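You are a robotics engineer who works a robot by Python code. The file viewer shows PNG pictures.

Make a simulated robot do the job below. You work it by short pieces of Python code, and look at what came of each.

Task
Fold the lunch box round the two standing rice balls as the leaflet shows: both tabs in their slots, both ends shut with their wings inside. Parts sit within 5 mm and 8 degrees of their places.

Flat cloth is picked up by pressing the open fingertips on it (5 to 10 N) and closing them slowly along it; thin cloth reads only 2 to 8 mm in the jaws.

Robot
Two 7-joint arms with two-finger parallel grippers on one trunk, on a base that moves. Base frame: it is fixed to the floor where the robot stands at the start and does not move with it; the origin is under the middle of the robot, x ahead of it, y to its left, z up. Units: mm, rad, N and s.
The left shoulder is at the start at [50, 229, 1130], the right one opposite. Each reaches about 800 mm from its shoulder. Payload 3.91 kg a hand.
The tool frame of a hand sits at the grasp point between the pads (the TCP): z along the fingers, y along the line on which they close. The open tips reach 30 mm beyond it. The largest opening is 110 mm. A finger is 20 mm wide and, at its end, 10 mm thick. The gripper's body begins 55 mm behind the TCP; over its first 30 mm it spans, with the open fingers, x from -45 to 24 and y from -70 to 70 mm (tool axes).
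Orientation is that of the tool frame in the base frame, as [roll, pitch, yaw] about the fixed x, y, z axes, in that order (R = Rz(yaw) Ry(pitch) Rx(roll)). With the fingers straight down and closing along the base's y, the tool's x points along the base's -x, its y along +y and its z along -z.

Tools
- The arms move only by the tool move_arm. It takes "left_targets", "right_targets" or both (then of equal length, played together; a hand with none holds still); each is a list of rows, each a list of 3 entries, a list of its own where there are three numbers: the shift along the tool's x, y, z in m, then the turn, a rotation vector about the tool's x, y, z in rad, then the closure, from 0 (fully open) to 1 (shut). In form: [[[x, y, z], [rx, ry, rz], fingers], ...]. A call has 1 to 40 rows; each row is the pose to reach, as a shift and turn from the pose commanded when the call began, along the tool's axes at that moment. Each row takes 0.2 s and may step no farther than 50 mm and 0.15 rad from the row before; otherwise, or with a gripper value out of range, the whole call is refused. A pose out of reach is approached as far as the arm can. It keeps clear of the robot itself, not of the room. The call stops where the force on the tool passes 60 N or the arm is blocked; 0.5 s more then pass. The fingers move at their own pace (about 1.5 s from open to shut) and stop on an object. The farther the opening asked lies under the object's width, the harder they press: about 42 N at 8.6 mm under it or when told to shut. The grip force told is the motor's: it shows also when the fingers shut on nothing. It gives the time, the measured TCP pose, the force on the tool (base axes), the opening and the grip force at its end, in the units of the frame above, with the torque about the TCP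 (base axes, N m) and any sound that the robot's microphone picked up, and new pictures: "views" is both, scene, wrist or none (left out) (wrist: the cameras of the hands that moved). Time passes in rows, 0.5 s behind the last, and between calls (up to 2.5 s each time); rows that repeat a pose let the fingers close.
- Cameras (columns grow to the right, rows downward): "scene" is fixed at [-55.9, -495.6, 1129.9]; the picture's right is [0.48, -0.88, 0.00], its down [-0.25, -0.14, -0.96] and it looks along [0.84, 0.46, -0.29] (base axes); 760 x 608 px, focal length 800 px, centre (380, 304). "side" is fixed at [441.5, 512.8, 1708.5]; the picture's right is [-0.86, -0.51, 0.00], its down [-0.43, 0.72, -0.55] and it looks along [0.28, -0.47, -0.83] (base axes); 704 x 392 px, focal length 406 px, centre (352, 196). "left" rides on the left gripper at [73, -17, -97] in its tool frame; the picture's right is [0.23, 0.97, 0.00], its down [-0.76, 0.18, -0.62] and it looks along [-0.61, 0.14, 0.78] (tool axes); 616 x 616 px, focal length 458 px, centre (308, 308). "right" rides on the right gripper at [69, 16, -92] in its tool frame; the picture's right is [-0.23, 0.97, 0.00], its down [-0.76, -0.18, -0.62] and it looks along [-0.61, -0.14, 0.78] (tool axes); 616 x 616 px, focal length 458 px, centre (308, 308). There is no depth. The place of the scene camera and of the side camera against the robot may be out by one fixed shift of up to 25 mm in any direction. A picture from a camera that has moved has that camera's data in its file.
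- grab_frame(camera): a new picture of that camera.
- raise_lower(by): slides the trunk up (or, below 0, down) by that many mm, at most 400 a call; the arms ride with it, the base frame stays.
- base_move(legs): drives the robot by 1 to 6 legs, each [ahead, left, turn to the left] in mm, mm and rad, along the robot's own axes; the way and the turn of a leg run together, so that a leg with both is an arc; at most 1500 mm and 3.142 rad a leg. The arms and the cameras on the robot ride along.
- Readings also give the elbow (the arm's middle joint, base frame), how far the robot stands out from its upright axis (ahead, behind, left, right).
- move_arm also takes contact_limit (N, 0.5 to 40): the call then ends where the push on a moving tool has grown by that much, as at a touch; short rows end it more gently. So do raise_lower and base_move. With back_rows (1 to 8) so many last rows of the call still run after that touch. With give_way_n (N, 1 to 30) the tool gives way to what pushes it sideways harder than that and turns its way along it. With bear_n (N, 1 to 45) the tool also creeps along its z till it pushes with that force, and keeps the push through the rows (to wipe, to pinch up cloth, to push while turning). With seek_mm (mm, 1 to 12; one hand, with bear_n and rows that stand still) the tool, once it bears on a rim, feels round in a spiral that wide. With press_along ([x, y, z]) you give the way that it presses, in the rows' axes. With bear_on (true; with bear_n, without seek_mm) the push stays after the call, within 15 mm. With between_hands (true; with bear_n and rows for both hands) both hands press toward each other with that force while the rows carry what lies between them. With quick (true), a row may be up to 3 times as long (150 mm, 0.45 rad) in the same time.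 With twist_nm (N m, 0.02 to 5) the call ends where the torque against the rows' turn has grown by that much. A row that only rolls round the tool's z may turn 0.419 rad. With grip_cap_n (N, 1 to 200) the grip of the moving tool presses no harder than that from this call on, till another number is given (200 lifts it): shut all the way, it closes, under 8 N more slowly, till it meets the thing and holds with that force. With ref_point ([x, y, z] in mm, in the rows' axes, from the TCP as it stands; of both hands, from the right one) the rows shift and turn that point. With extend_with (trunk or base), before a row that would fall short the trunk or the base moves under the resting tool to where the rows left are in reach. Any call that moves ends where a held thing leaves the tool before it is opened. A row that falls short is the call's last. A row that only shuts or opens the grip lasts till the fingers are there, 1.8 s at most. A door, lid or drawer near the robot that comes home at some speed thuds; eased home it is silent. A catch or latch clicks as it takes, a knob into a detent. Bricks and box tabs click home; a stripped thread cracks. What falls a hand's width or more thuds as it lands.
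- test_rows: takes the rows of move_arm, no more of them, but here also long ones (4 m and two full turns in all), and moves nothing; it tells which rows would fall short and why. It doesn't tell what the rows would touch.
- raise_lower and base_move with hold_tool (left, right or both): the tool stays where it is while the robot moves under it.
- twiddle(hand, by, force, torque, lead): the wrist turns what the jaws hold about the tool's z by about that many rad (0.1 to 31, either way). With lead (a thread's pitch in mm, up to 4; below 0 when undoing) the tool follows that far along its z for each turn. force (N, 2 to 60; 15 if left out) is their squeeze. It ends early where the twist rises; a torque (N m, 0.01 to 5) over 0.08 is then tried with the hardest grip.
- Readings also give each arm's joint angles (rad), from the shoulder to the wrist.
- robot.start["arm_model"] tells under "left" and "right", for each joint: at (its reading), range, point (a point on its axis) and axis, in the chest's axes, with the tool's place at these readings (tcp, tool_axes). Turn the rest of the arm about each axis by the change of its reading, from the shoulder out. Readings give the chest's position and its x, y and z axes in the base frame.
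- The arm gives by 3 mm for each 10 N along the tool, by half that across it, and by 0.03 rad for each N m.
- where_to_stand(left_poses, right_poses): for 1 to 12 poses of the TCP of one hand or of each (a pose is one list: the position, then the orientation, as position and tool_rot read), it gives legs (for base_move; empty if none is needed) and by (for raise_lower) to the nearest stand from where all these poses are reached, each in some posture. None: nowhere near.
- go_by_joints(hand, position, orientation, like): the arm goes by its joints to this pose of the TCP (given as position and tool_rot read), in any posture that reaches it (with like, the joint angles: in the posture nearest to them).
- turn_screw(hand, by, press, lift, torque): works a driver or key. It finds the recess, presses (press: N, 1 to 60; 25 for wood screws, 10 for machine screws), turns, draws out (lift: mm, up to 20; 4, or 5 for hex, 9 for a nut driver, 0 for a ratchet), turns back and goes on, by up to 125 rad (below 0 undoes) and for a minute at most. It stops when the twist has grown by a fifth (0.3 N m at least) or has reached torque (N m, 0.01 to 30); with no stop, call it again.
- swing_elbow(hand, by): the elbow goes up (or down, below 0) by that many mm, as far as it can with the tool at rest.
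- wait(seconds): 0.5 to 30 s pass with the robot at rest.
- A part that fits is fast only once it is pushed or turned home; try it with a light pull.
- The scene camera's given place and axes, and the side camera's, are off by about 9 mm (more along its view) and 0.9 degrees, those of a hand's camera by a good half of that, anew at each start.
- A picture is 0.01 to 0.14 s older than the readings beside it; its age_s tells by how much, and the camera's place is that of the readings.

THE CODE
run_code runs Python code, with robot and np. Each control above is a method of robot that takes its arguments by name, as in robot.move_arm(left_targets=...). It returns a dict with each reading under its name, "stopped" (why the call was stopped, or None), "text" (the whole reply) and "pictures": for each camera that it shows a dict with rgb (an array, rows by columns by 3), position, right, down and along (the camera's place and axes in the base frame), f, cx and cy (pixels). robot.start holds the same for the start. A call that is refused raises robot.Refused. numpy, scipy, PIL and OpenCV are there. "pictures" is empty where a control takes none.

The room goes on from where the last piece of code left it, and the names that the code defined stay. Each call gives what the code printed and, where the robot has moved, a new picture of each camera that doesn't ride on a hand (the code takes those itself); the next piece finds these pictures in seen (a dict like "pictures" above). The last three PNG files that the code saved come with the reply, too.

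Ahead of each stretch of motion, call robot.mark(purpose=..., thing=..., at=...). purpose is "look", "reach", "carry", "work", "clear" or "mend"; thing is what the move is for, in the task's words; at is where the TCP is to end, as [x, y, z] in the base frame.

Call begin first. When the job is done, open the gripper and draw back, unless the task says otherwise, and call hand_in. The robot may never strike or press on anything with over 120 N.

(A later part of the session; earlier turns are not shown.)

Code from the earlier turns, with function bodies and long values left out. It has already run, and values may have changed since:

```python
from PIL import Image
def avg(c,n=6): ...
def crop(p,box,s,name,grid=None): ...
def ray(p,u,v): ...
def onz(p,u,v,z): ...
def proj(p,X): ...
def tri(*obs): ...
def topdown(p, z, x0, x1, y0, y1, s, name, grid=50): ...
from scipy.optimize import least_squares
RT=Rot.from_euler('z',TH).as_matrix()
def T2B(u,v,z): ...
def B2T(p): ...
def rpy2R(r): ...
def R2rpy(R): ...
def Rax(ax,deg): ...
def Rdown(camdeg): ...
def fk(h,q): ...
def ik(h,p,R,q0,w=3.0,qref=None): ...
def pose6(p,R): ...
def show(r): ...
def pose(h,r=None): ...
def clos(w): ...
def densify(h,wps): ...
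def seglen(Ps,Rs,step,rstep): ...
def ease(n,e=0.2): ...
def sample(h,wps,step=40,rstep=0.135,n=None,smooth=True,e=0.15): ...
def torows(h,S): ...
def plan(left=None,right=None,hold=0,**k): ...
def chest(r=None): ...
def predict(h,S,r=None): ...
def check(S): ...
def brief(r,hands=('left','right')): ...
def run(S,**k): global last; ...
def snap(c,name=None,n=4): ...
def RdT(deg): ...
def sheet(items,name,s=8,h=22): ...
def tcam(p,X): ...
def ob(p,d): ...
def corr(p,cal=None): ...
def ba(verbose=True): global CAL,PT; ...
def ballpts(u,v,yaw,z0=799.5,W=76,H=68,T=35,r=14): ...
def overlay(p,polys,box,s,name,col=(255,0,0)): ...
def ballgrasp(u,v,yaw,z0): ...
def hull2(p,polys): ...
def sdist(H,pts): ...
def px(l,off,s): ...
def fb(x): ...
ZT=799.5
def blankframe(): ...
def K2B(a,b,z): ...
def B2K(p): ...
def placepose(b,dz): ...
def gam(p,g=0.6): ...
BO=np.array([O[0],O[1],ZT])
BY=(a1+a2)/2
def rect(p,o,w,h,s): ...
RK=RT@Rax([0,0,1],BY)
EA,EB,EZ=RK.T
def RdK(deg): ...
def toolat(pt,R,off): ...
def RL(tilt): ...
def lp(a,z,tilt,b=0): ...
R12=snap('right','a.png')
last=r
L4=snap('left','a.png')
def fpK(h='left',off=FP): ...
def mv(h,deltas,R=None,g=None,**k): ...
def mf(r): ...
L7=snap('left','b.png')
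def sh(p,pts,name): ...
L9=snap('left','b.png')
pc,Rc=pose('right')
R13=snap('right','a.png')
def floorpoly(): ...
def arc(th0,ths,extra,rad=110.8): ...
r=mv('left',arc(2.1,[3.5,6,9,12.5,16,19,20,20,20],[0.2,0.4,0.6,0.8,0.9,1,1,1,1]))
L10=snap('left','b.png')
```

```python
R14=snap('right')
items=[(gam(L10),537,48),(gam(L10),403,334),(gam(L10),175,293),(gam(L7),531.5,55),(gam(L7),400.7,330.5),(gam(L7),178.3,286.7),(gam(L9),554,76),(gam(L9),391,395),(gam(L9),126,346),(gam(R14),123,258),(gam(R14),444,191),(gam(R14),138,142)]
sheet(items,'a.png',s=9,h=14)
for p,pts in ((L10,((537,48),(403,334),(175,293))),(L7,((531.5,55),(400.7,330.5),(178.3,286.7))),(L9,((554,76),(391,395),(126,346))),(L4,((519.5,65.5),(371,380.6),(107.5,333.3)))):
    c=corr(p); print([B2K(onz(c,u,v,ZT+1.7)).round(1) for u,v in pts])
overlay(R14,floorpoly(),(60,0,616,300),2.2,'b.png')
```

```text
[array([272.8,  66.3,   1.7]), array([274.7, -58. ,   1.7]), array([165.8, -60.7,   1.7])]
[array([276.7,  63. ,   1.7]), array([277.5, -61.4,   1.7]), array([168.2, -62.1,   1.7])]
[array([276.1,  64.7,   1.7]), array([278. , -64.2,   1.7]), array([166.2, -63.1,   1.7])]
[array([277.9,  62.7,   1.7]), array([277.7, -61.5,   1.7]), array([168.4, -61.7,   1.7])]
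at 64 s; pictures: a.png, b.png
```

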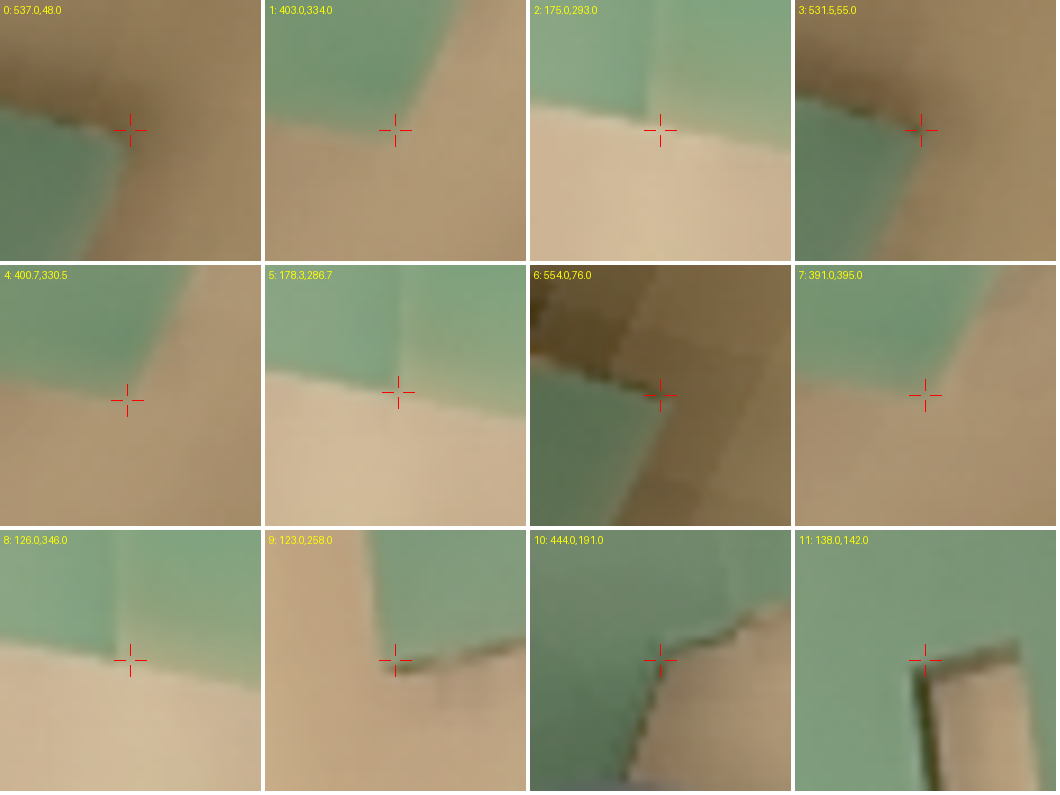

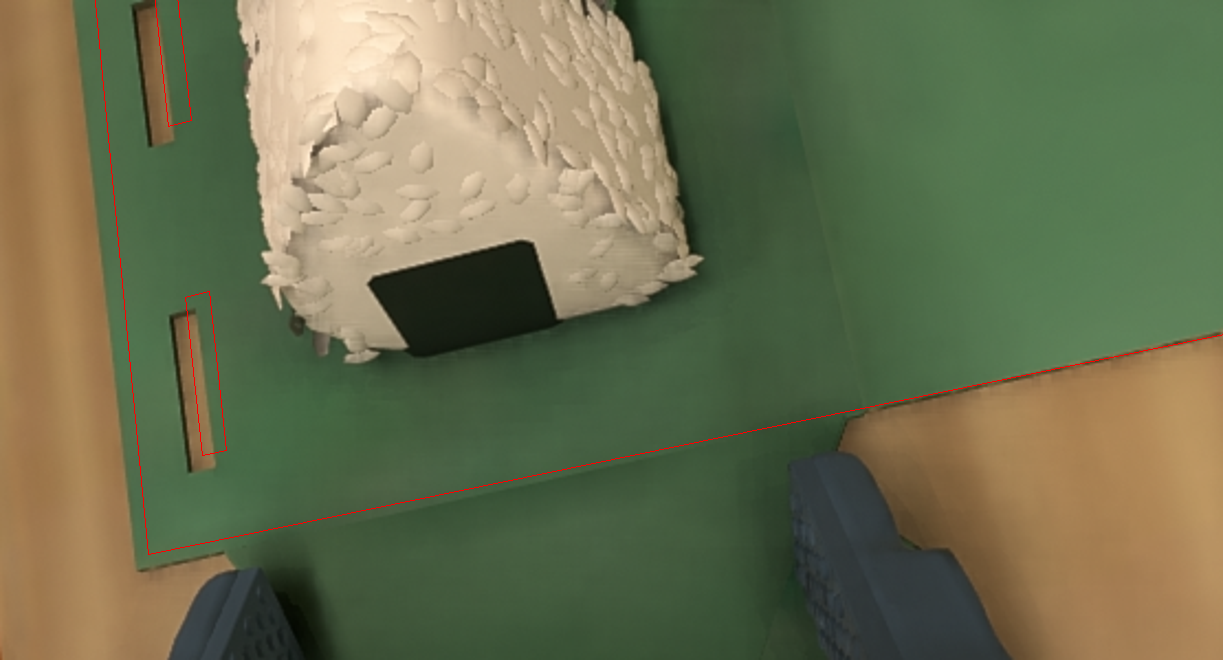

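```python
ZC=1.7  # card top above ZT
MP=dict(lipL=(-69.9,62.7),lipR=(-69.9,-62.7),nRb=(53.5,-63.2),nLb=(53.5,63.2),nRf=(-53.5,-62.9),nLf=(-53.5,62.9),BL=(277.8,62.3),BR=(277.8,-62.0),ABR=(168.4,-62),
        sRo0=(-58,-47),sRi0=(-53.4,-47),sRo1=(-58,-17),sRi1=(-53.4,-17),sLo0=(-58,47),sLi0=(-53.4,47),sLo1=(-58,17),sLi1=(-53.4,17))
def setK(O,Y):
    global BO,BY,RK,EA,EB,EZ
    BO=np.array([O[0],O[1],ZT]); BY=Y; RK=RT@Rax([0,0,1],BY); EA,EB,EZ=RK.T
def fitK(obs,apply=True):
    M=np.array([MP[k] if isinstance(k,str) else k for p,k,uv in obs],float); W=np.array([B2T(onz(corr(p),*uv,ZT+ZC))[:2] for p,k,uv in obs])
    def f(x): return (M@Rax([0,0,1],x[2])[:2,:2].T+x[:2]-W).ravel()
    s=least_squares(f,[BO[0],BO[1],BY]); print('blank',s.x,'res',np.abs(s.fun).max().round(1))
    if apply: setK(s.x[:2],s.x[2])
    return s.x
print(BO,BY)
fitK([(R14,'lipR',(122,258.5)),(R14,'nRb',(444,190.5)),(R14,'sRo1',(136.5,143)),(R14,'sRi1',(148.3,140)),(L10,'BL',(536.5,49)),(L10,'BR',(403,334.5)),(L10,'ABR',(173.7,292))])
def lp2(a,z,tilt,w=110,b=0): R=RL(tilt); return toolat(K2B(a,b,z),R,[0,w/2,30]),R
def fw(h='left'): return fpK(h,[0,last[h+'_width']/2,30])
p1,Rl=lp2(286.5,3,1.7)
robot.mark(purpose='mend',thing='lunch box roof panel, far edge',at=p1.tolist())
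r=run(plan(left=[(p1+RK@[0,0,12],Rl),(p1,Rl)],step=12,e=0.3)); f=fw(); print(f)
dz=0.6-f[2]
r=mv('left',[(0,0,dz*0.7),(0,0,dz),(0,0,dz),(0,0,dz),(0,0,dz),(0,0,dz)],bear_n=1.5); print(mf(r),fw(),fpK(off=[0,-55,30]))
L11=snap('left'); crop(gam(L11),(380,190,540,340),7,'a.png',10)
```

```text
[657.19 507.02 799.5 ] -2.375556264751002
blank [653.08 505.73  -1.34] res 1.4
t 65.0 stopped None | sound: []
left T [885.68 499.77 832.2 ] rpy [-3.116, 0.0, 1.291] F_T [-0.12 -0.34 -0.1 ] tq [-0.03, 0.01, -0.04] w 109.9 g 0.1 elbowT [ 607.  520. 1111.] q [1.562, 0.168, -2.192, 0.593, -1.033, 1.257, 1.677]
[286.84  -0.72   1.3 ]
t 66.4 stopped None | sound: []
left T [885.81 500.84 832.5 ] rpy [-3.119, 0.0, 1.29] F_T [-1.38 -0.25  1.7 ] tq [-0.02, -0.08, 0.02] w 109.9 g 0.1 elbowT [ 604.  522. 1109.] q [1.559, 0.168, -2.192, 0.592, -1.035, 1.251, 1.677]
{'left': array([-0.63,  0.2 ,  1.4 ]), 'right': array([ 0.09, -0.07, 18.5 ])} [287.05   0.3    1.77] [177.13   0.78   4.25]
at 66 s; pictures: scene, side, a.png
```

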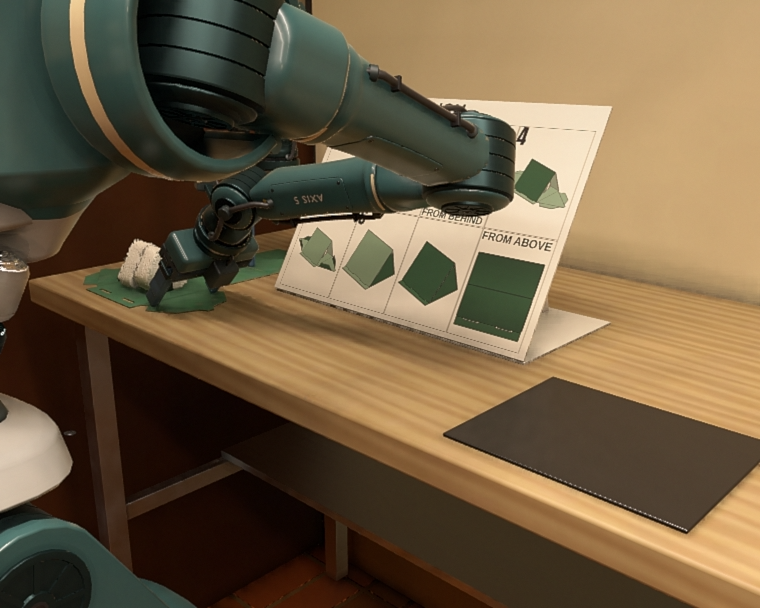

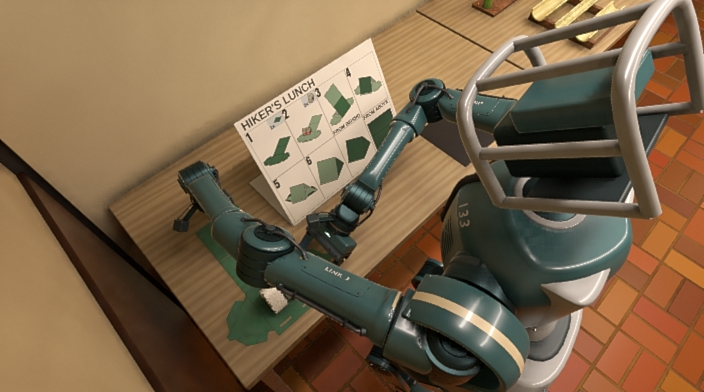

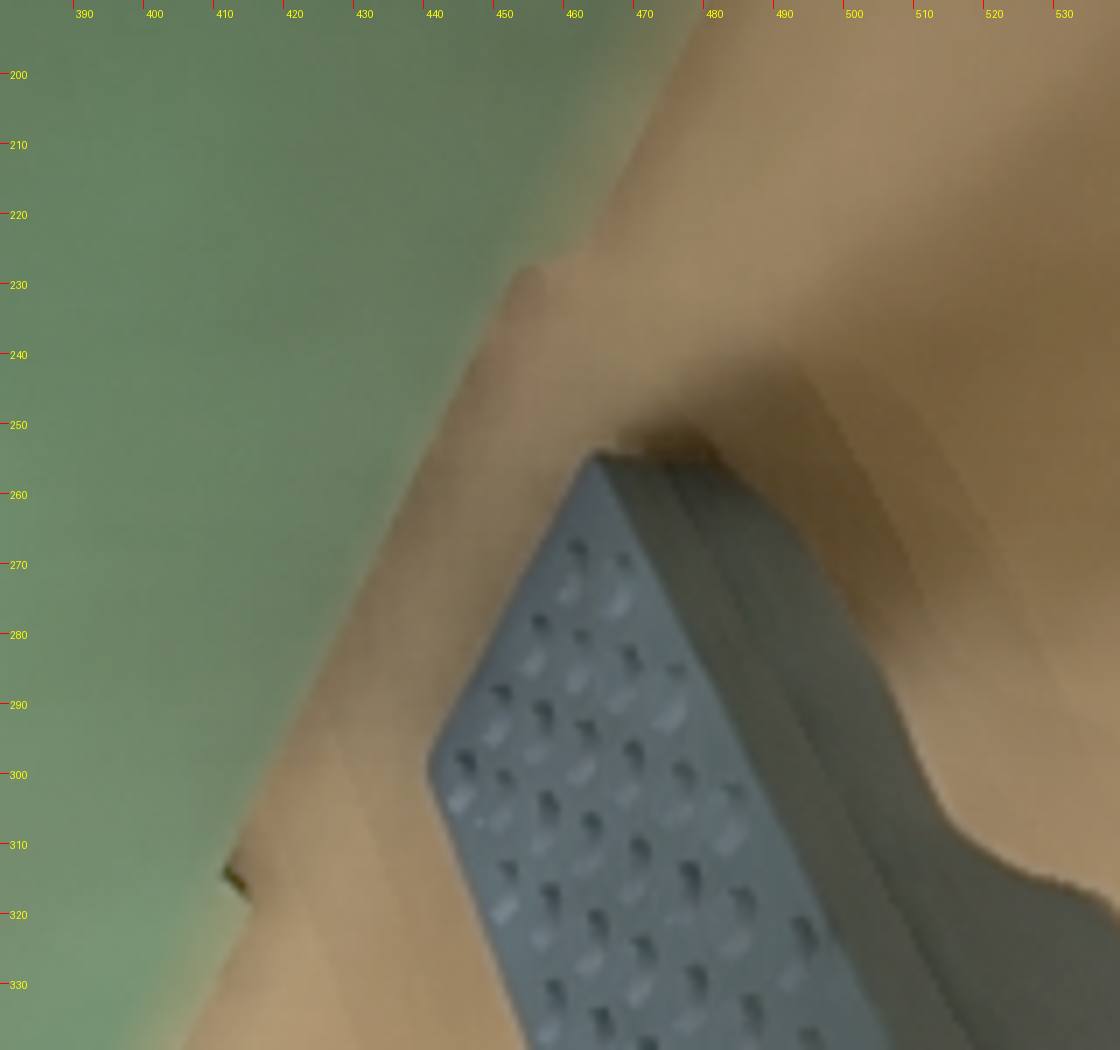

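```python
robot.mark(purpose='work',thing='lunch box roof panel, lift its edge',at=lp2(279,10,1.4,96)[0].tolist())
r=mv('left',[(0,0,0)]*5,g=clos(84),grip_cap_n=3); print(mf(r),fw(),fpK(off=[0,-last['left_width']/2,30]))
L12=snap('left'); crop(gam(L12),(360,190,520,340),7,'a.png',10)
```

```text
t 72.4 stopped None | sound: []
left T [888.17 500.11 830.9 ] rpy [-3.123, -0.007, 1.297] F_T [4.79 1.03 1.  ] tq [-0.08, -0.15, 0.04] w 89.5 g 2.8 elbowT [ 608.  518. 1108.] q [1.553, 0.157, -2.194, 0.571, -1.037, 1.255, 1.677]
{'left': array([3.88, 0.33, 1.87]), 'right': array([-0.25, -0.08, 18.37])} [279.35   0.19   0.57] [189.86  -0.05   2.24]
at 72 s; pictures: scene, side, a.png
```

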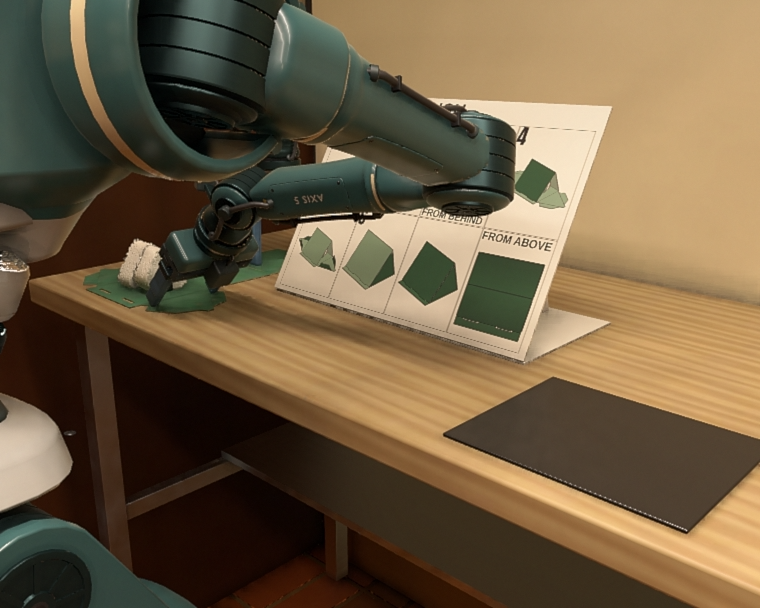

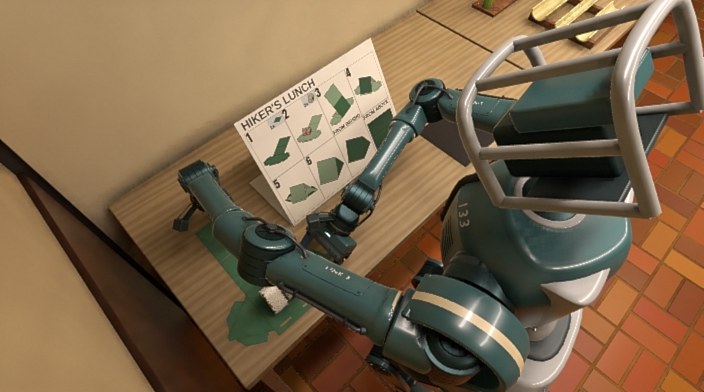

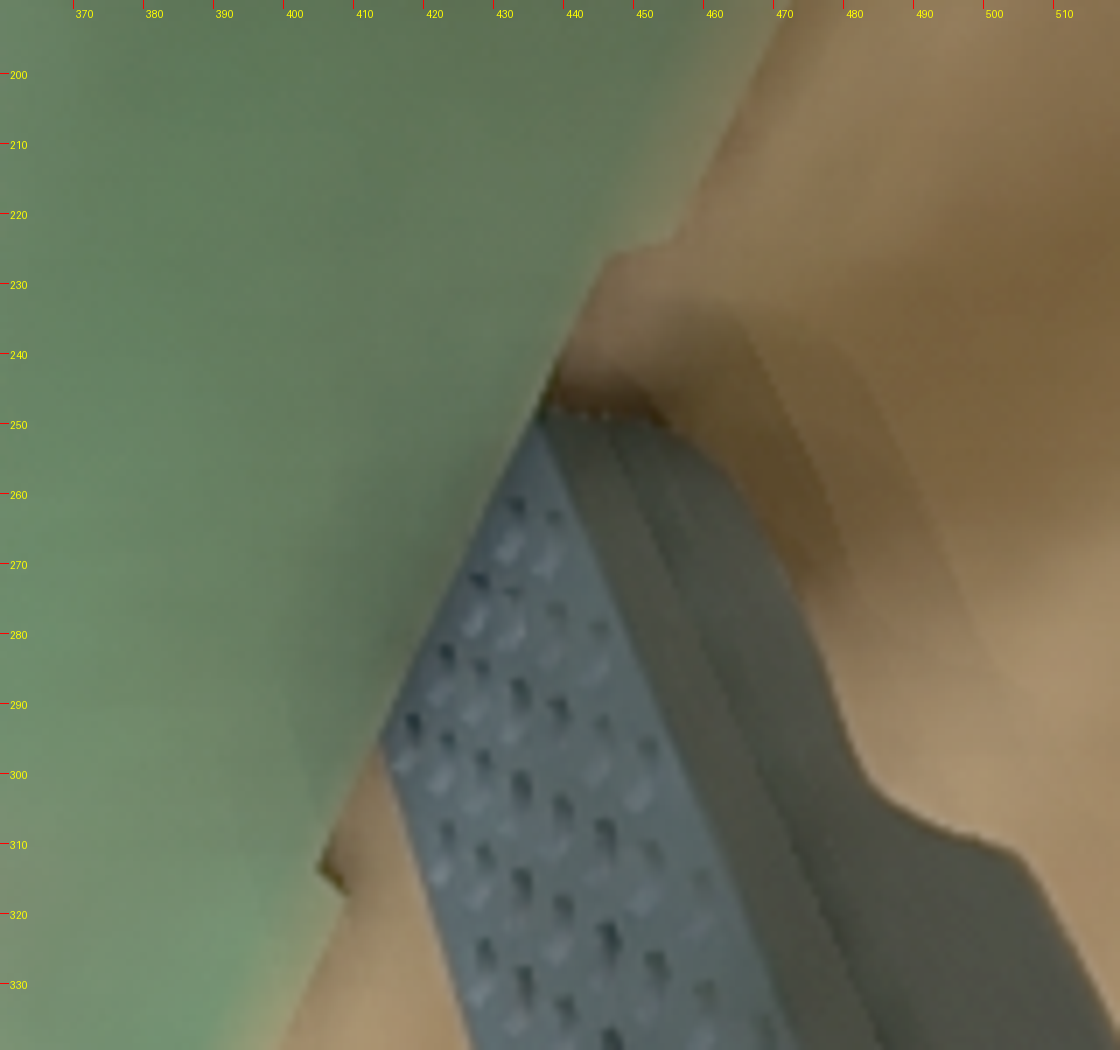

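```python
r=mv('left',arc(0,[0.5,1.2,2,3,4,4.8,5.2],[0]*7),g=clos(70),grip_cap_n=3.3); print(fw(),np.array(r['left_ft_force'])@RK)
L13=snap('left'); crop(gam(L13),(360,190,520,340),5,'a.png',10)
if r['left_width']>80:
    r=mv('left',arc(5.2,[5.8,6.8,8,9.2,10.4,11.2,11.5],[0]*7),g=clos(70)); print(fw(),np.array(r['left_ft_force'])@RK)
    L14=snap('left','c.png'); crop(gam(L14),(360,190,520,340),5,'b.png',10)
```

```text
t 78.9 stopped None | sound: []
left T [888.09 500.81 840.8 ] rpy [-3.122, -0.004, 1.298] F_T [5.06 0.79 0.3 ] tq [-0.01, -0.15, 0.03] w 89.6 g 2.4 elbowT [ 603.  523. 1119.] q [1.576, 0.169, -2.19, 0.599, -1.037, 1.264, 1.688]
[279.27   0.84  10.43] [5.04 0.91 0.3 ]
t 81.7 stopped None | sound: []
left T [884.72 501.49 852.9 ] rpy [-3.122, -0.002, 1.298] F_T [5.31 0.24 0.3 ] tq [-0.02, -0.21, 0.04] w 89.7 g 3.5 elbowT [ 601.  528. 1129.] q [1.611, 0.192, -2.19, 0.651, -1.04, 1.267, 1.709]
[275.93   1.38  22.53] [5.3  0.36 0.3 ]
at 83 s; pictures: scene, side, a.png, c.png, b.png
```

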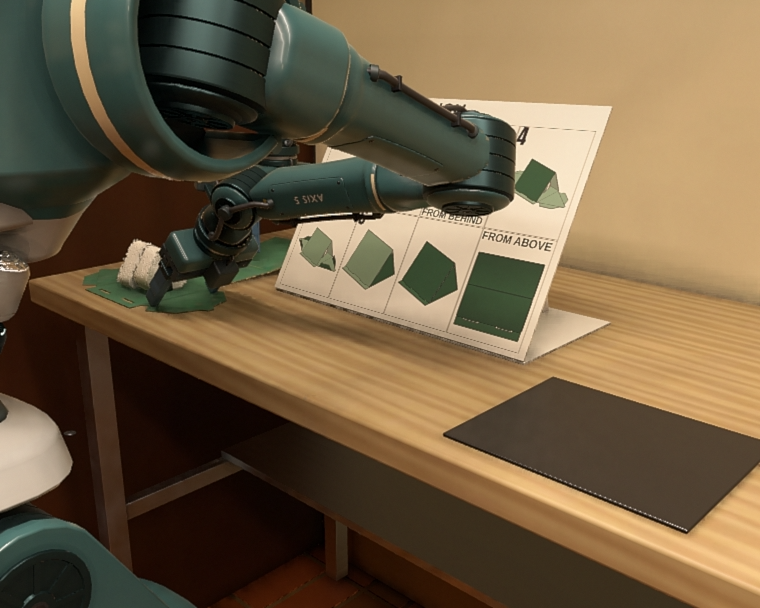

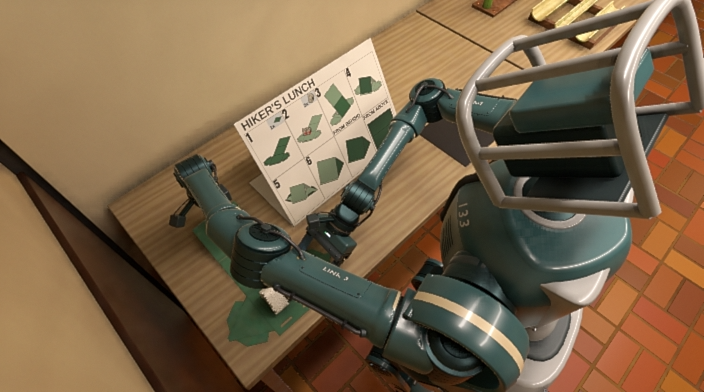

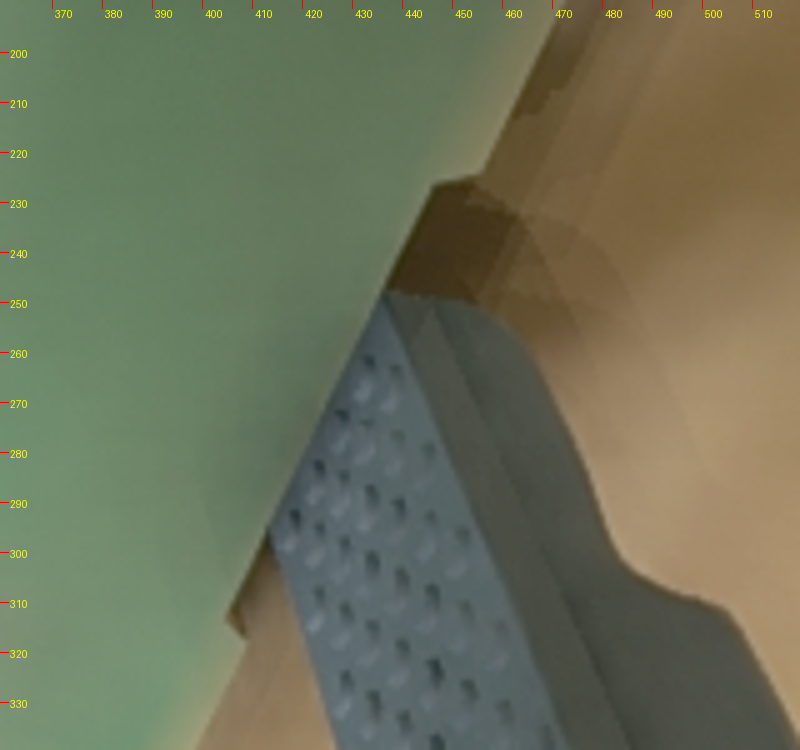

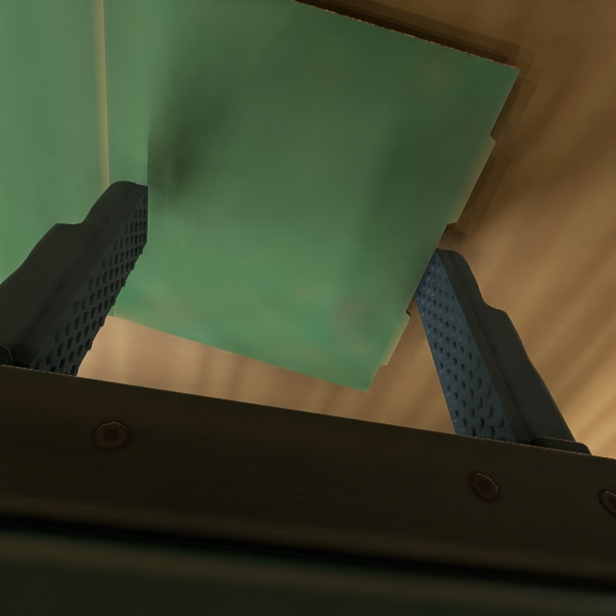

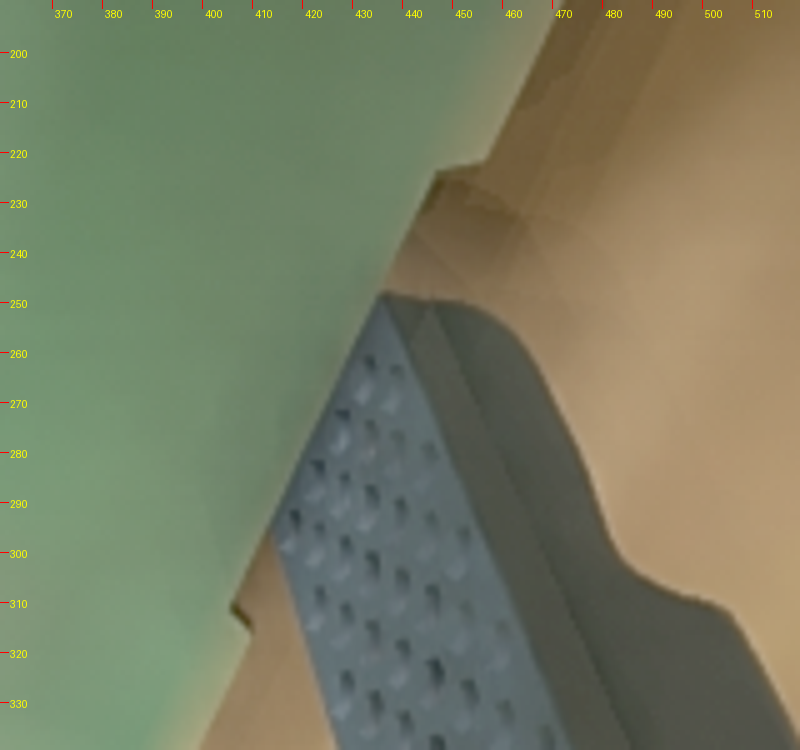

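```python
LA=112.0; LB=109.4; H0=np.array([56.4,1.5])
def fold(al,ga):
    a=np.radians(al); f=np.radians(al+ga); Rg=H0+LA*np.array([np.cos(a),np.sin(a)]); return Rg,Rg+LB*np.array([np.cos(f),np.sin(f)])
def foldpoly(al,ga,w=62.3):
    Rg,E=fold(al,ga); P=lambda q,b:K2B(q[0],b,q[1])
    return [[P(H0,w),P(Rg,w),P(Rg,-w),P(H0,-w)],[P(Rg,w),P(E,w),P(E,-w),P(Rg,-w)]]
def onb(p,u,v,b):
    o,d=ray(corr(p),u,v); ok=B2K(o); dk=d@RK; return ok+dk*(b-ok[1])/dk[1]
R15=snap('right'); 
print([onb(L14,*uv,b).round(1) for uv,b in(((113,316),-62.2),((368.5,389.5),-62.2))])
overlay(gam(L14),foldpoly(0,11.5)+foldpoly(5.75,0),(0,0,616,420),2,'a.png')
overlay(gam(R15),foldpoly(0,11.5)+foldpoly(5.75,0)+floorpoly()[:2],(60,0,616,300),2.2,'b.png')
```

```text
[array([166.6, -62.2,   4.2]), array([277.2, -62.2,  19.6])]
at 85 s; pictures: a.png, b.png
```

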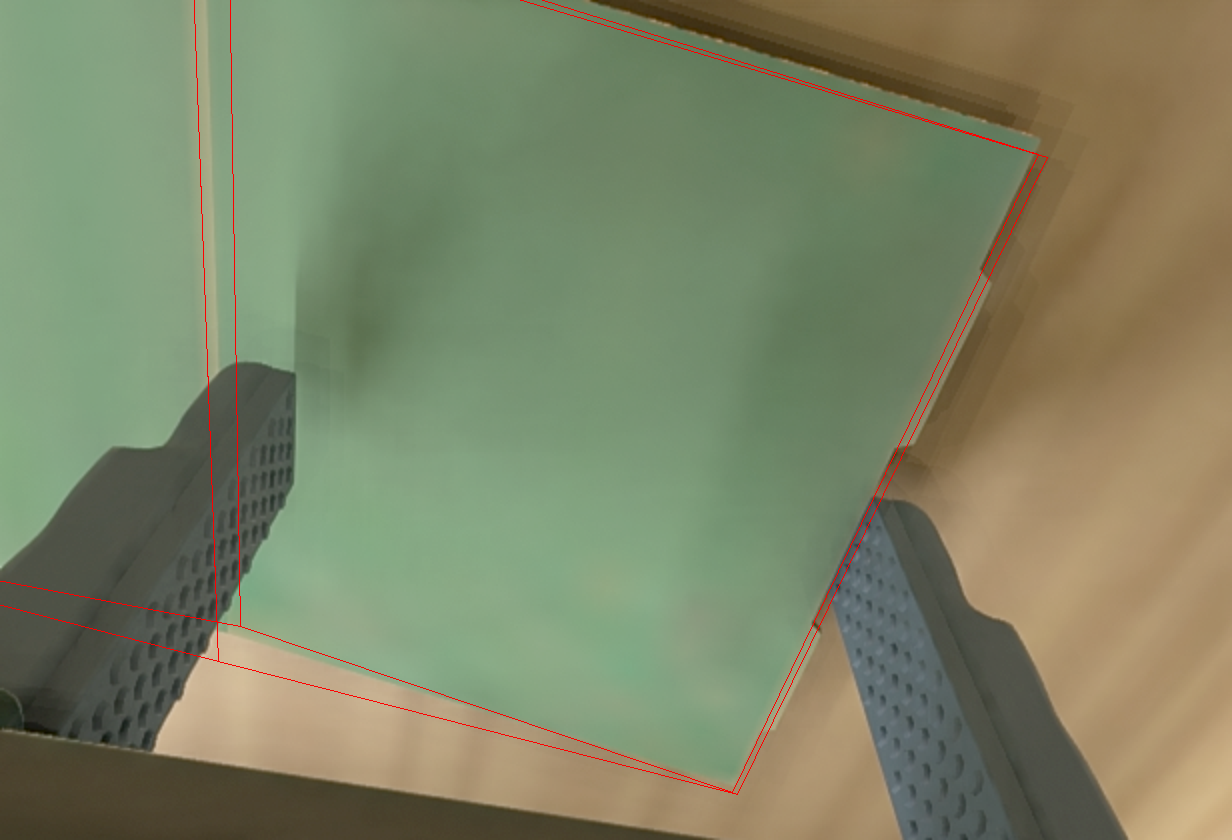

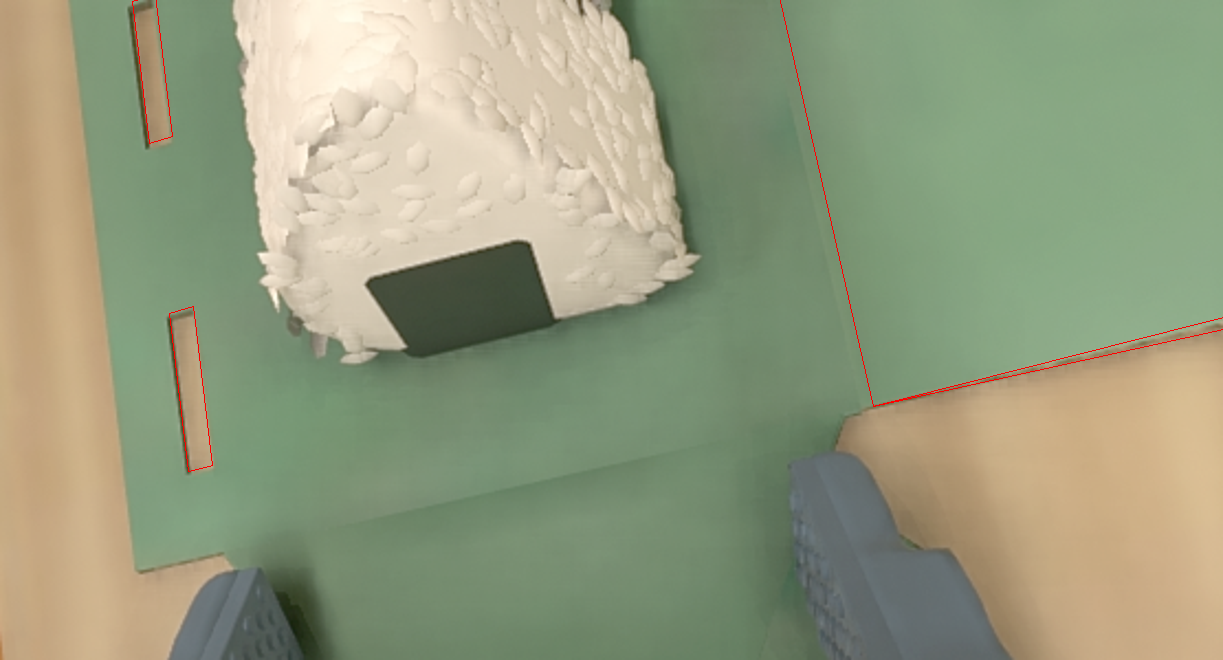

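```python
ths=[12.3,13.5,15,16.7]+list(np.arange(18.6,64,2.0))+[64.2,65.4,66]
robot.mark(purpose='work',thing='lunch box roof panel, fold it up',at=lp2(212,102,1.4,90)[0].tolist())
r=mv('left',arc(11.5,ths,[0]*len(ths),rad=110.3),g=clos(70)); print(fw(),np.array(r['left_ft_force'])@RK)
L15=snap('left','a.png',1); R16=snap('right','b.png',1)
```

```text
t 91.7 stopped None | sound: []
left T [821.22 501.8  930.6 ] rpy [-3.118, -0.002, 1.298] F_T [0.12 0.34 0.7 ] tq [-0.03, -0.05, 0.03] w 70.2 g 0.1 elbowT [ 555.  600. 1206.] q [1.887, 0.457, -2.175, 1.223, -1.121, 1.281, 1.957]
[202.57   0.17 100.28] [0.11 0.34 0.7 ]
at 92 s; pictures: scene, side, a.png, b.png
```

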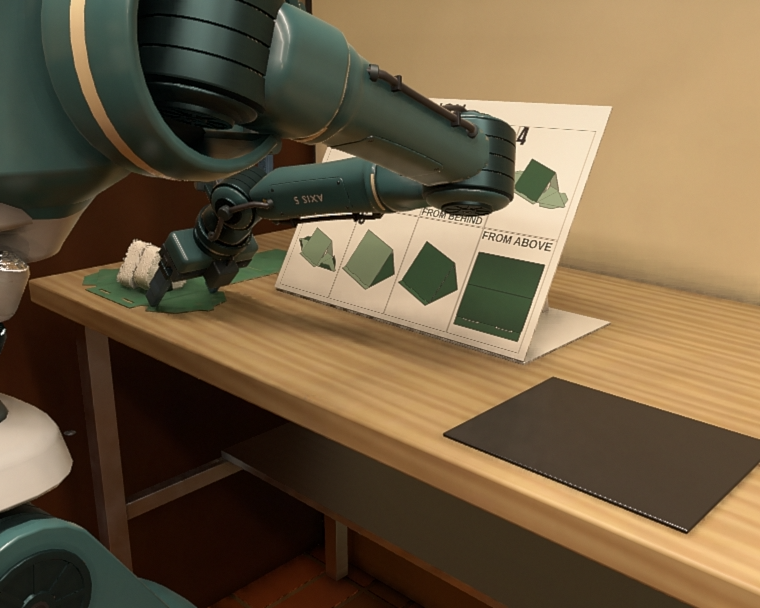

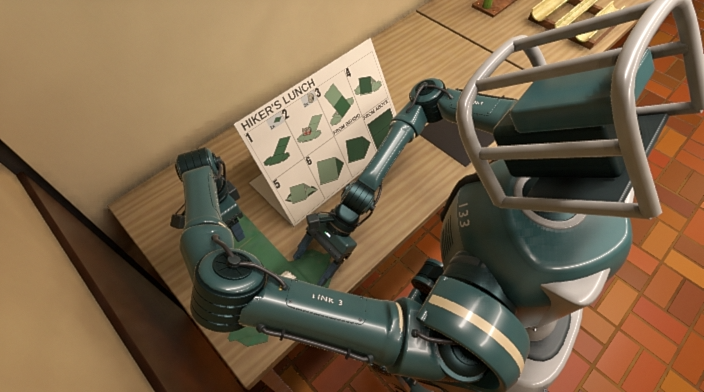

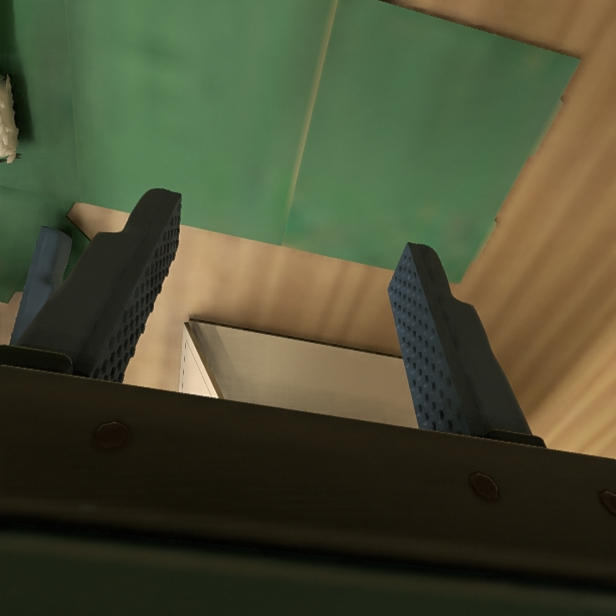

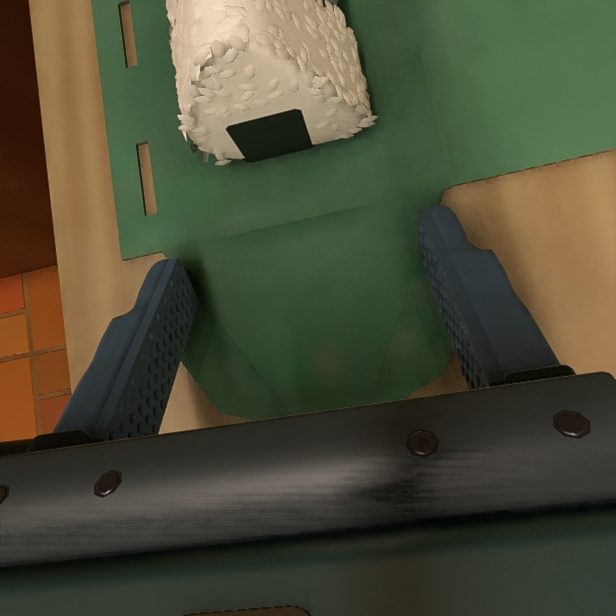

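```python
from scipy.ndimage import map_coordinates
def prof(p,P0,P1,n=np.arange(-6,16,0.25)):
    P0=np.array(P0,float);P1=np.array(P1,float); d=(P1-P0)/np.linalg.norm(P1-P0); nn=np.array([d[1],-d[0]])
    if nn[0]<0: nn=-nn
    T=np.linspace(0,1,40); pts=P0+T[:,None,None]*(P1-P0)+n[None,:,None]*nn
    im=p['rgb'].astype(float); ch=[map_coordinates(im[...,k],[pts[...,1],pts[...,0]],order=1).mean(0) for k in range(3)]
    return n,np.array(ch)
for nm,p in(('L12 z0',L12),('L13 z10',L13),('L14 z22',L14)):
    n,ch=prof(p,(432,256),(416,289)); g=(ch[1]-ch[2])/ch.sum(0); lo,hi=g[:8].mean(),g[-30:].mean(); t=(g-hi)/(lo-hi)
    i=np.where(t<0.5)[0][0]; x=n[i-1]+0.25*(t[i-1]-0.5)/(t[i-1]-t[i])
    n2,ch2=prof(p,(450,275),(460,300),np.arange(-10,25,0.25)); l=ch2.sum(0); j=np.argmin(np.gradient(l)[10:-10])+10
    print(nm,'edge',round(x,2),'pad side',n2[j],'w',p['w'])
ims=[np.array(Image.fromarray(gam(p)['rgb']).crop((405,240,450,305)).resize((450,650),Image.BICUBIC)) for p in(L12,L13,L14)]
Image.fromarray(np.hstack(ims)).save('a.png')
c=corr(L15); print([B2K(onz(c,u,v,ZT+ZC)).round(1) for u,v in((581,59),(459.5,283),(282,245),(76,203))])
```

```text
L12 z0 edge 0.02 pad side -2.75 w 89.5
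L13 z10 edge -0.01 pad side -2.75 w 89.6
L14 z22 edge -0.05 pad side -2.75 w 89.7
[array([279.1,  64.2,   1.7]), array([279.8, -60.2,   1.7]), array([170.2, -61. ,   1.7]), array([ 55.7, -63.3,   1.7])]
at 92 s; pictures: a.png
```

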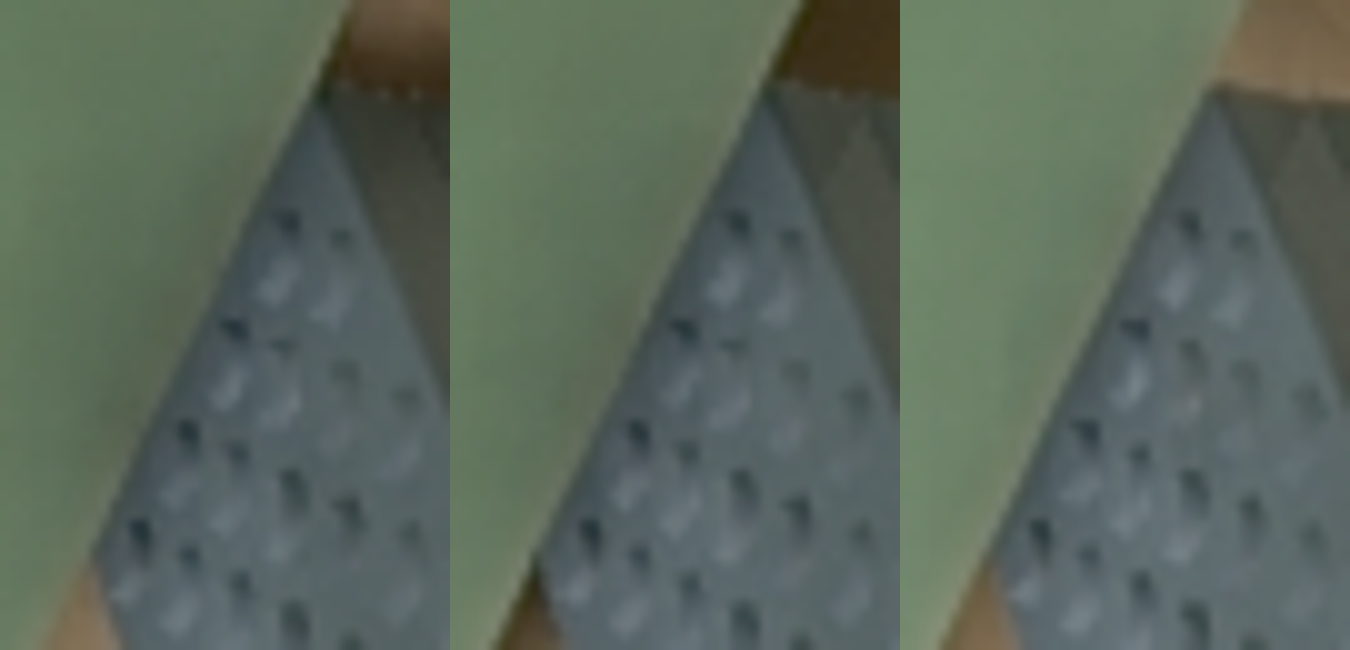

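```python
robot.mark(purpose='mend',thing='lunch box roof panel, far edge',at=lp2(286,3,1.5)[0].tolist())
r=robot.base_move(legs=[[49,-10,0]],hold_tool='right'); last=r; brief(r); print(r['robot x, y, heading'],r.get('right_still pressing with'))
pc,Rc=pose('right'); print([B2K(pc+Rc@[-10,s*45,30]) for s in(1,-1)])
R17=snap('right'); L16=snap('left','b.png')
overlay(gam(R17),floorpoly(),(60,0,616,300),2.2,'a.png')
```

```text
t 93.6 stopped None | sound: []
left T [871.09 501.06 931.5 ] rpy [-3.117, -0.002, 1.296] F_T [-1.21 -0.93  0.6 ] tq [-0.01, 0.01, -0.01] w 70.2 g 0.1 elbowT [ 607.  599. 1205.] q [1.887, 0.459, -2.175, 1.225, -1.121, 1.283, 1.957]
right T [651.12 406.27 829.4 ] rpy [3.141, -0.81, 1.275] F_T [-1.31 -0.54 17.9 ] tq [0.22, -0.03, 0.0] w 80.6 g 0.0 elbowT [733. -18. 991.] q [1.129, 0.225, -1.714, 1.894, -2.466, 0.764, 0.581]
[389.8, 94.8, -0.054] 18
[array([ 45.66, -85.55,   1.99]), array([-44.32, -83.76,   1.95])]
at 94 s; pictures: scene, side, b.png, a.png
```

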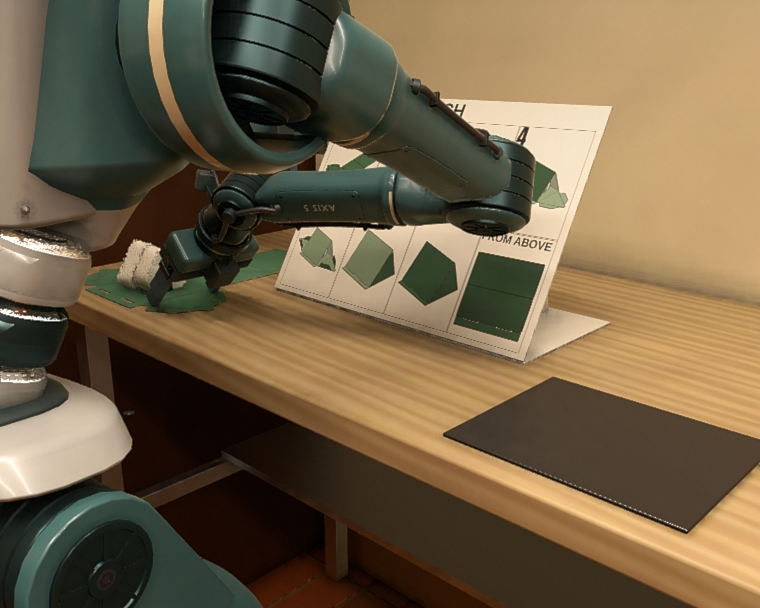

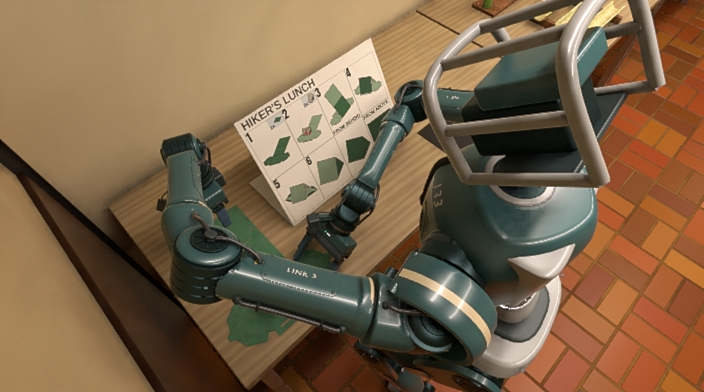

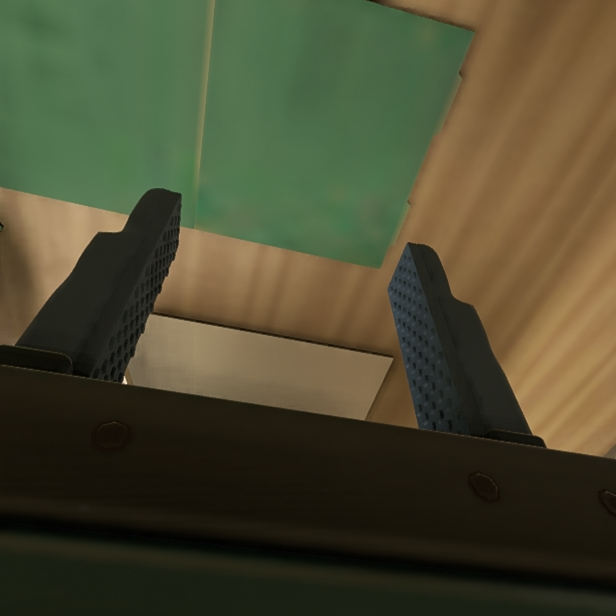

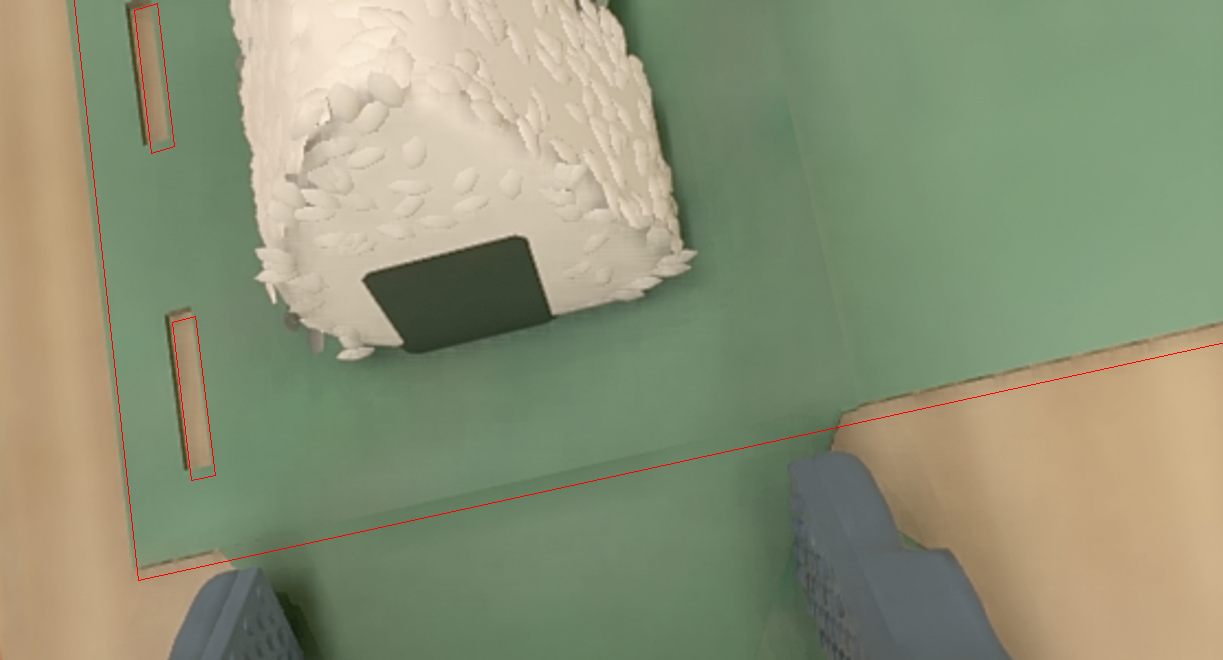

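```python
pc,Rc=pose('right')
r=mv('right',[(0,0,0)]*4,bear_n=32,press_along=(Rc.T@[0,0,-1]).tolist(),bear_on=True); print(mf(r))
fitK([(R17,'lipR',(121.5,258)),(R17,'nRb',(442,187)),(R17,'sRo1',(135,142.5)),(R17,'sRi1',(146.5,139.5)),(L16,'BL',(474,32)),(L16,'BR',(381.5,267.5)),(L16,'ABR',(195.5,228.5))])
def RLw(tilt,yawb=0,roll=0): return Rax(EZ,yawb)@Rax(EB,tilt)@RdK(90)@Rax([0,1,0],roll)
print('roll +25: z',RLw(0,0,25)[:,2]@RK,'x',RLw(0,0,25)[:,0]@RK)
Rl=RLw(1.7,-2.5); p1=toolat(K2B(284.5,-2,3.5),Rl,[0,55,30])
r=run(plan(left=[(p1+RK@[-2,0,25],Rl,0.0),(p1,Rl,0.0)],step=20,e=0.3)); f=fw(); print(f)
dz=0.9-f[2]
r=mv('left',[(0,0,dz*0.7),(0,0,dz),(0,0,dz),(0,0,dz),(0,0,dz)],R=Rl,bear_n=1.5); print(mf(r),fw(),fpK(off=[0,-55,30]),fpK(off=[10,55,30]),fpK(off=[-10,55,30]))
L17=snap('left'); crop(gam(L17),(380,190,540,340),7,'a.png',10)
```

```text
t 95.5 stopped None | sound: []
right T [651.48 406.46 829.7 ] rpy [-3.14, -0.827, 1.282] F_T [-0.1   0.39 30.5 ] tq [0.46, -0.14, -0.04] w 86.2 g 0.0 elbowT [728. -20. 993.] q [1.119, 0.229, -1.71, 1.888, -2.477, 0.744, 0.571]
{'left': array([ 0.  ,  0.02, -0.26]), 'right': array([-0.06, -0.97, 29.67])}
blank [653.02 507.84  -1.3 ] res 1.6
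roll +25: z [ 0.    0.42 -0.91] x [0.   0.91 0.42]
t 97.6 stopped None | sound: []
left T [883.06 502.71 834.1 ] rpy [-3.112, 0.0, 1.251] F_T [-0.29  0.34  0.1 ] tq [0.0, -0.02, 0.01] w 109.8 g 0.1 elbowT [ 628.  583. 1146.] q [1.67, 0.386, -2.185, 1.065, -1.169, 1.155, 1.861]
[284.03  -2.3    2.99]
t 98.8 stopped None | sound: []
left T [884.03 502.96 832.1 ] rpy [-3.114, 0.0, 1.251] F_T [ 0.51 -0.38  2.6 ] tq [-0.02, -0.1, 0.0] w 109.7 g 0.0 elbowT [ 627.  585. 1144.] q [1.667, 0.386, -2.187, 1.065, -1.171, 1.148, 1.861]
{'left': array([-0.79,  0.6 ,  1.92]), 'right': array([-0.68, -2.79, 31.36])} [285.01  -2.02   1.1 ] [175.3    2.81   4.13] [285.6    7.96   1.09] [284.72 -12.02   1.09]
at 99 s; pictures: scene, side, a.png
```

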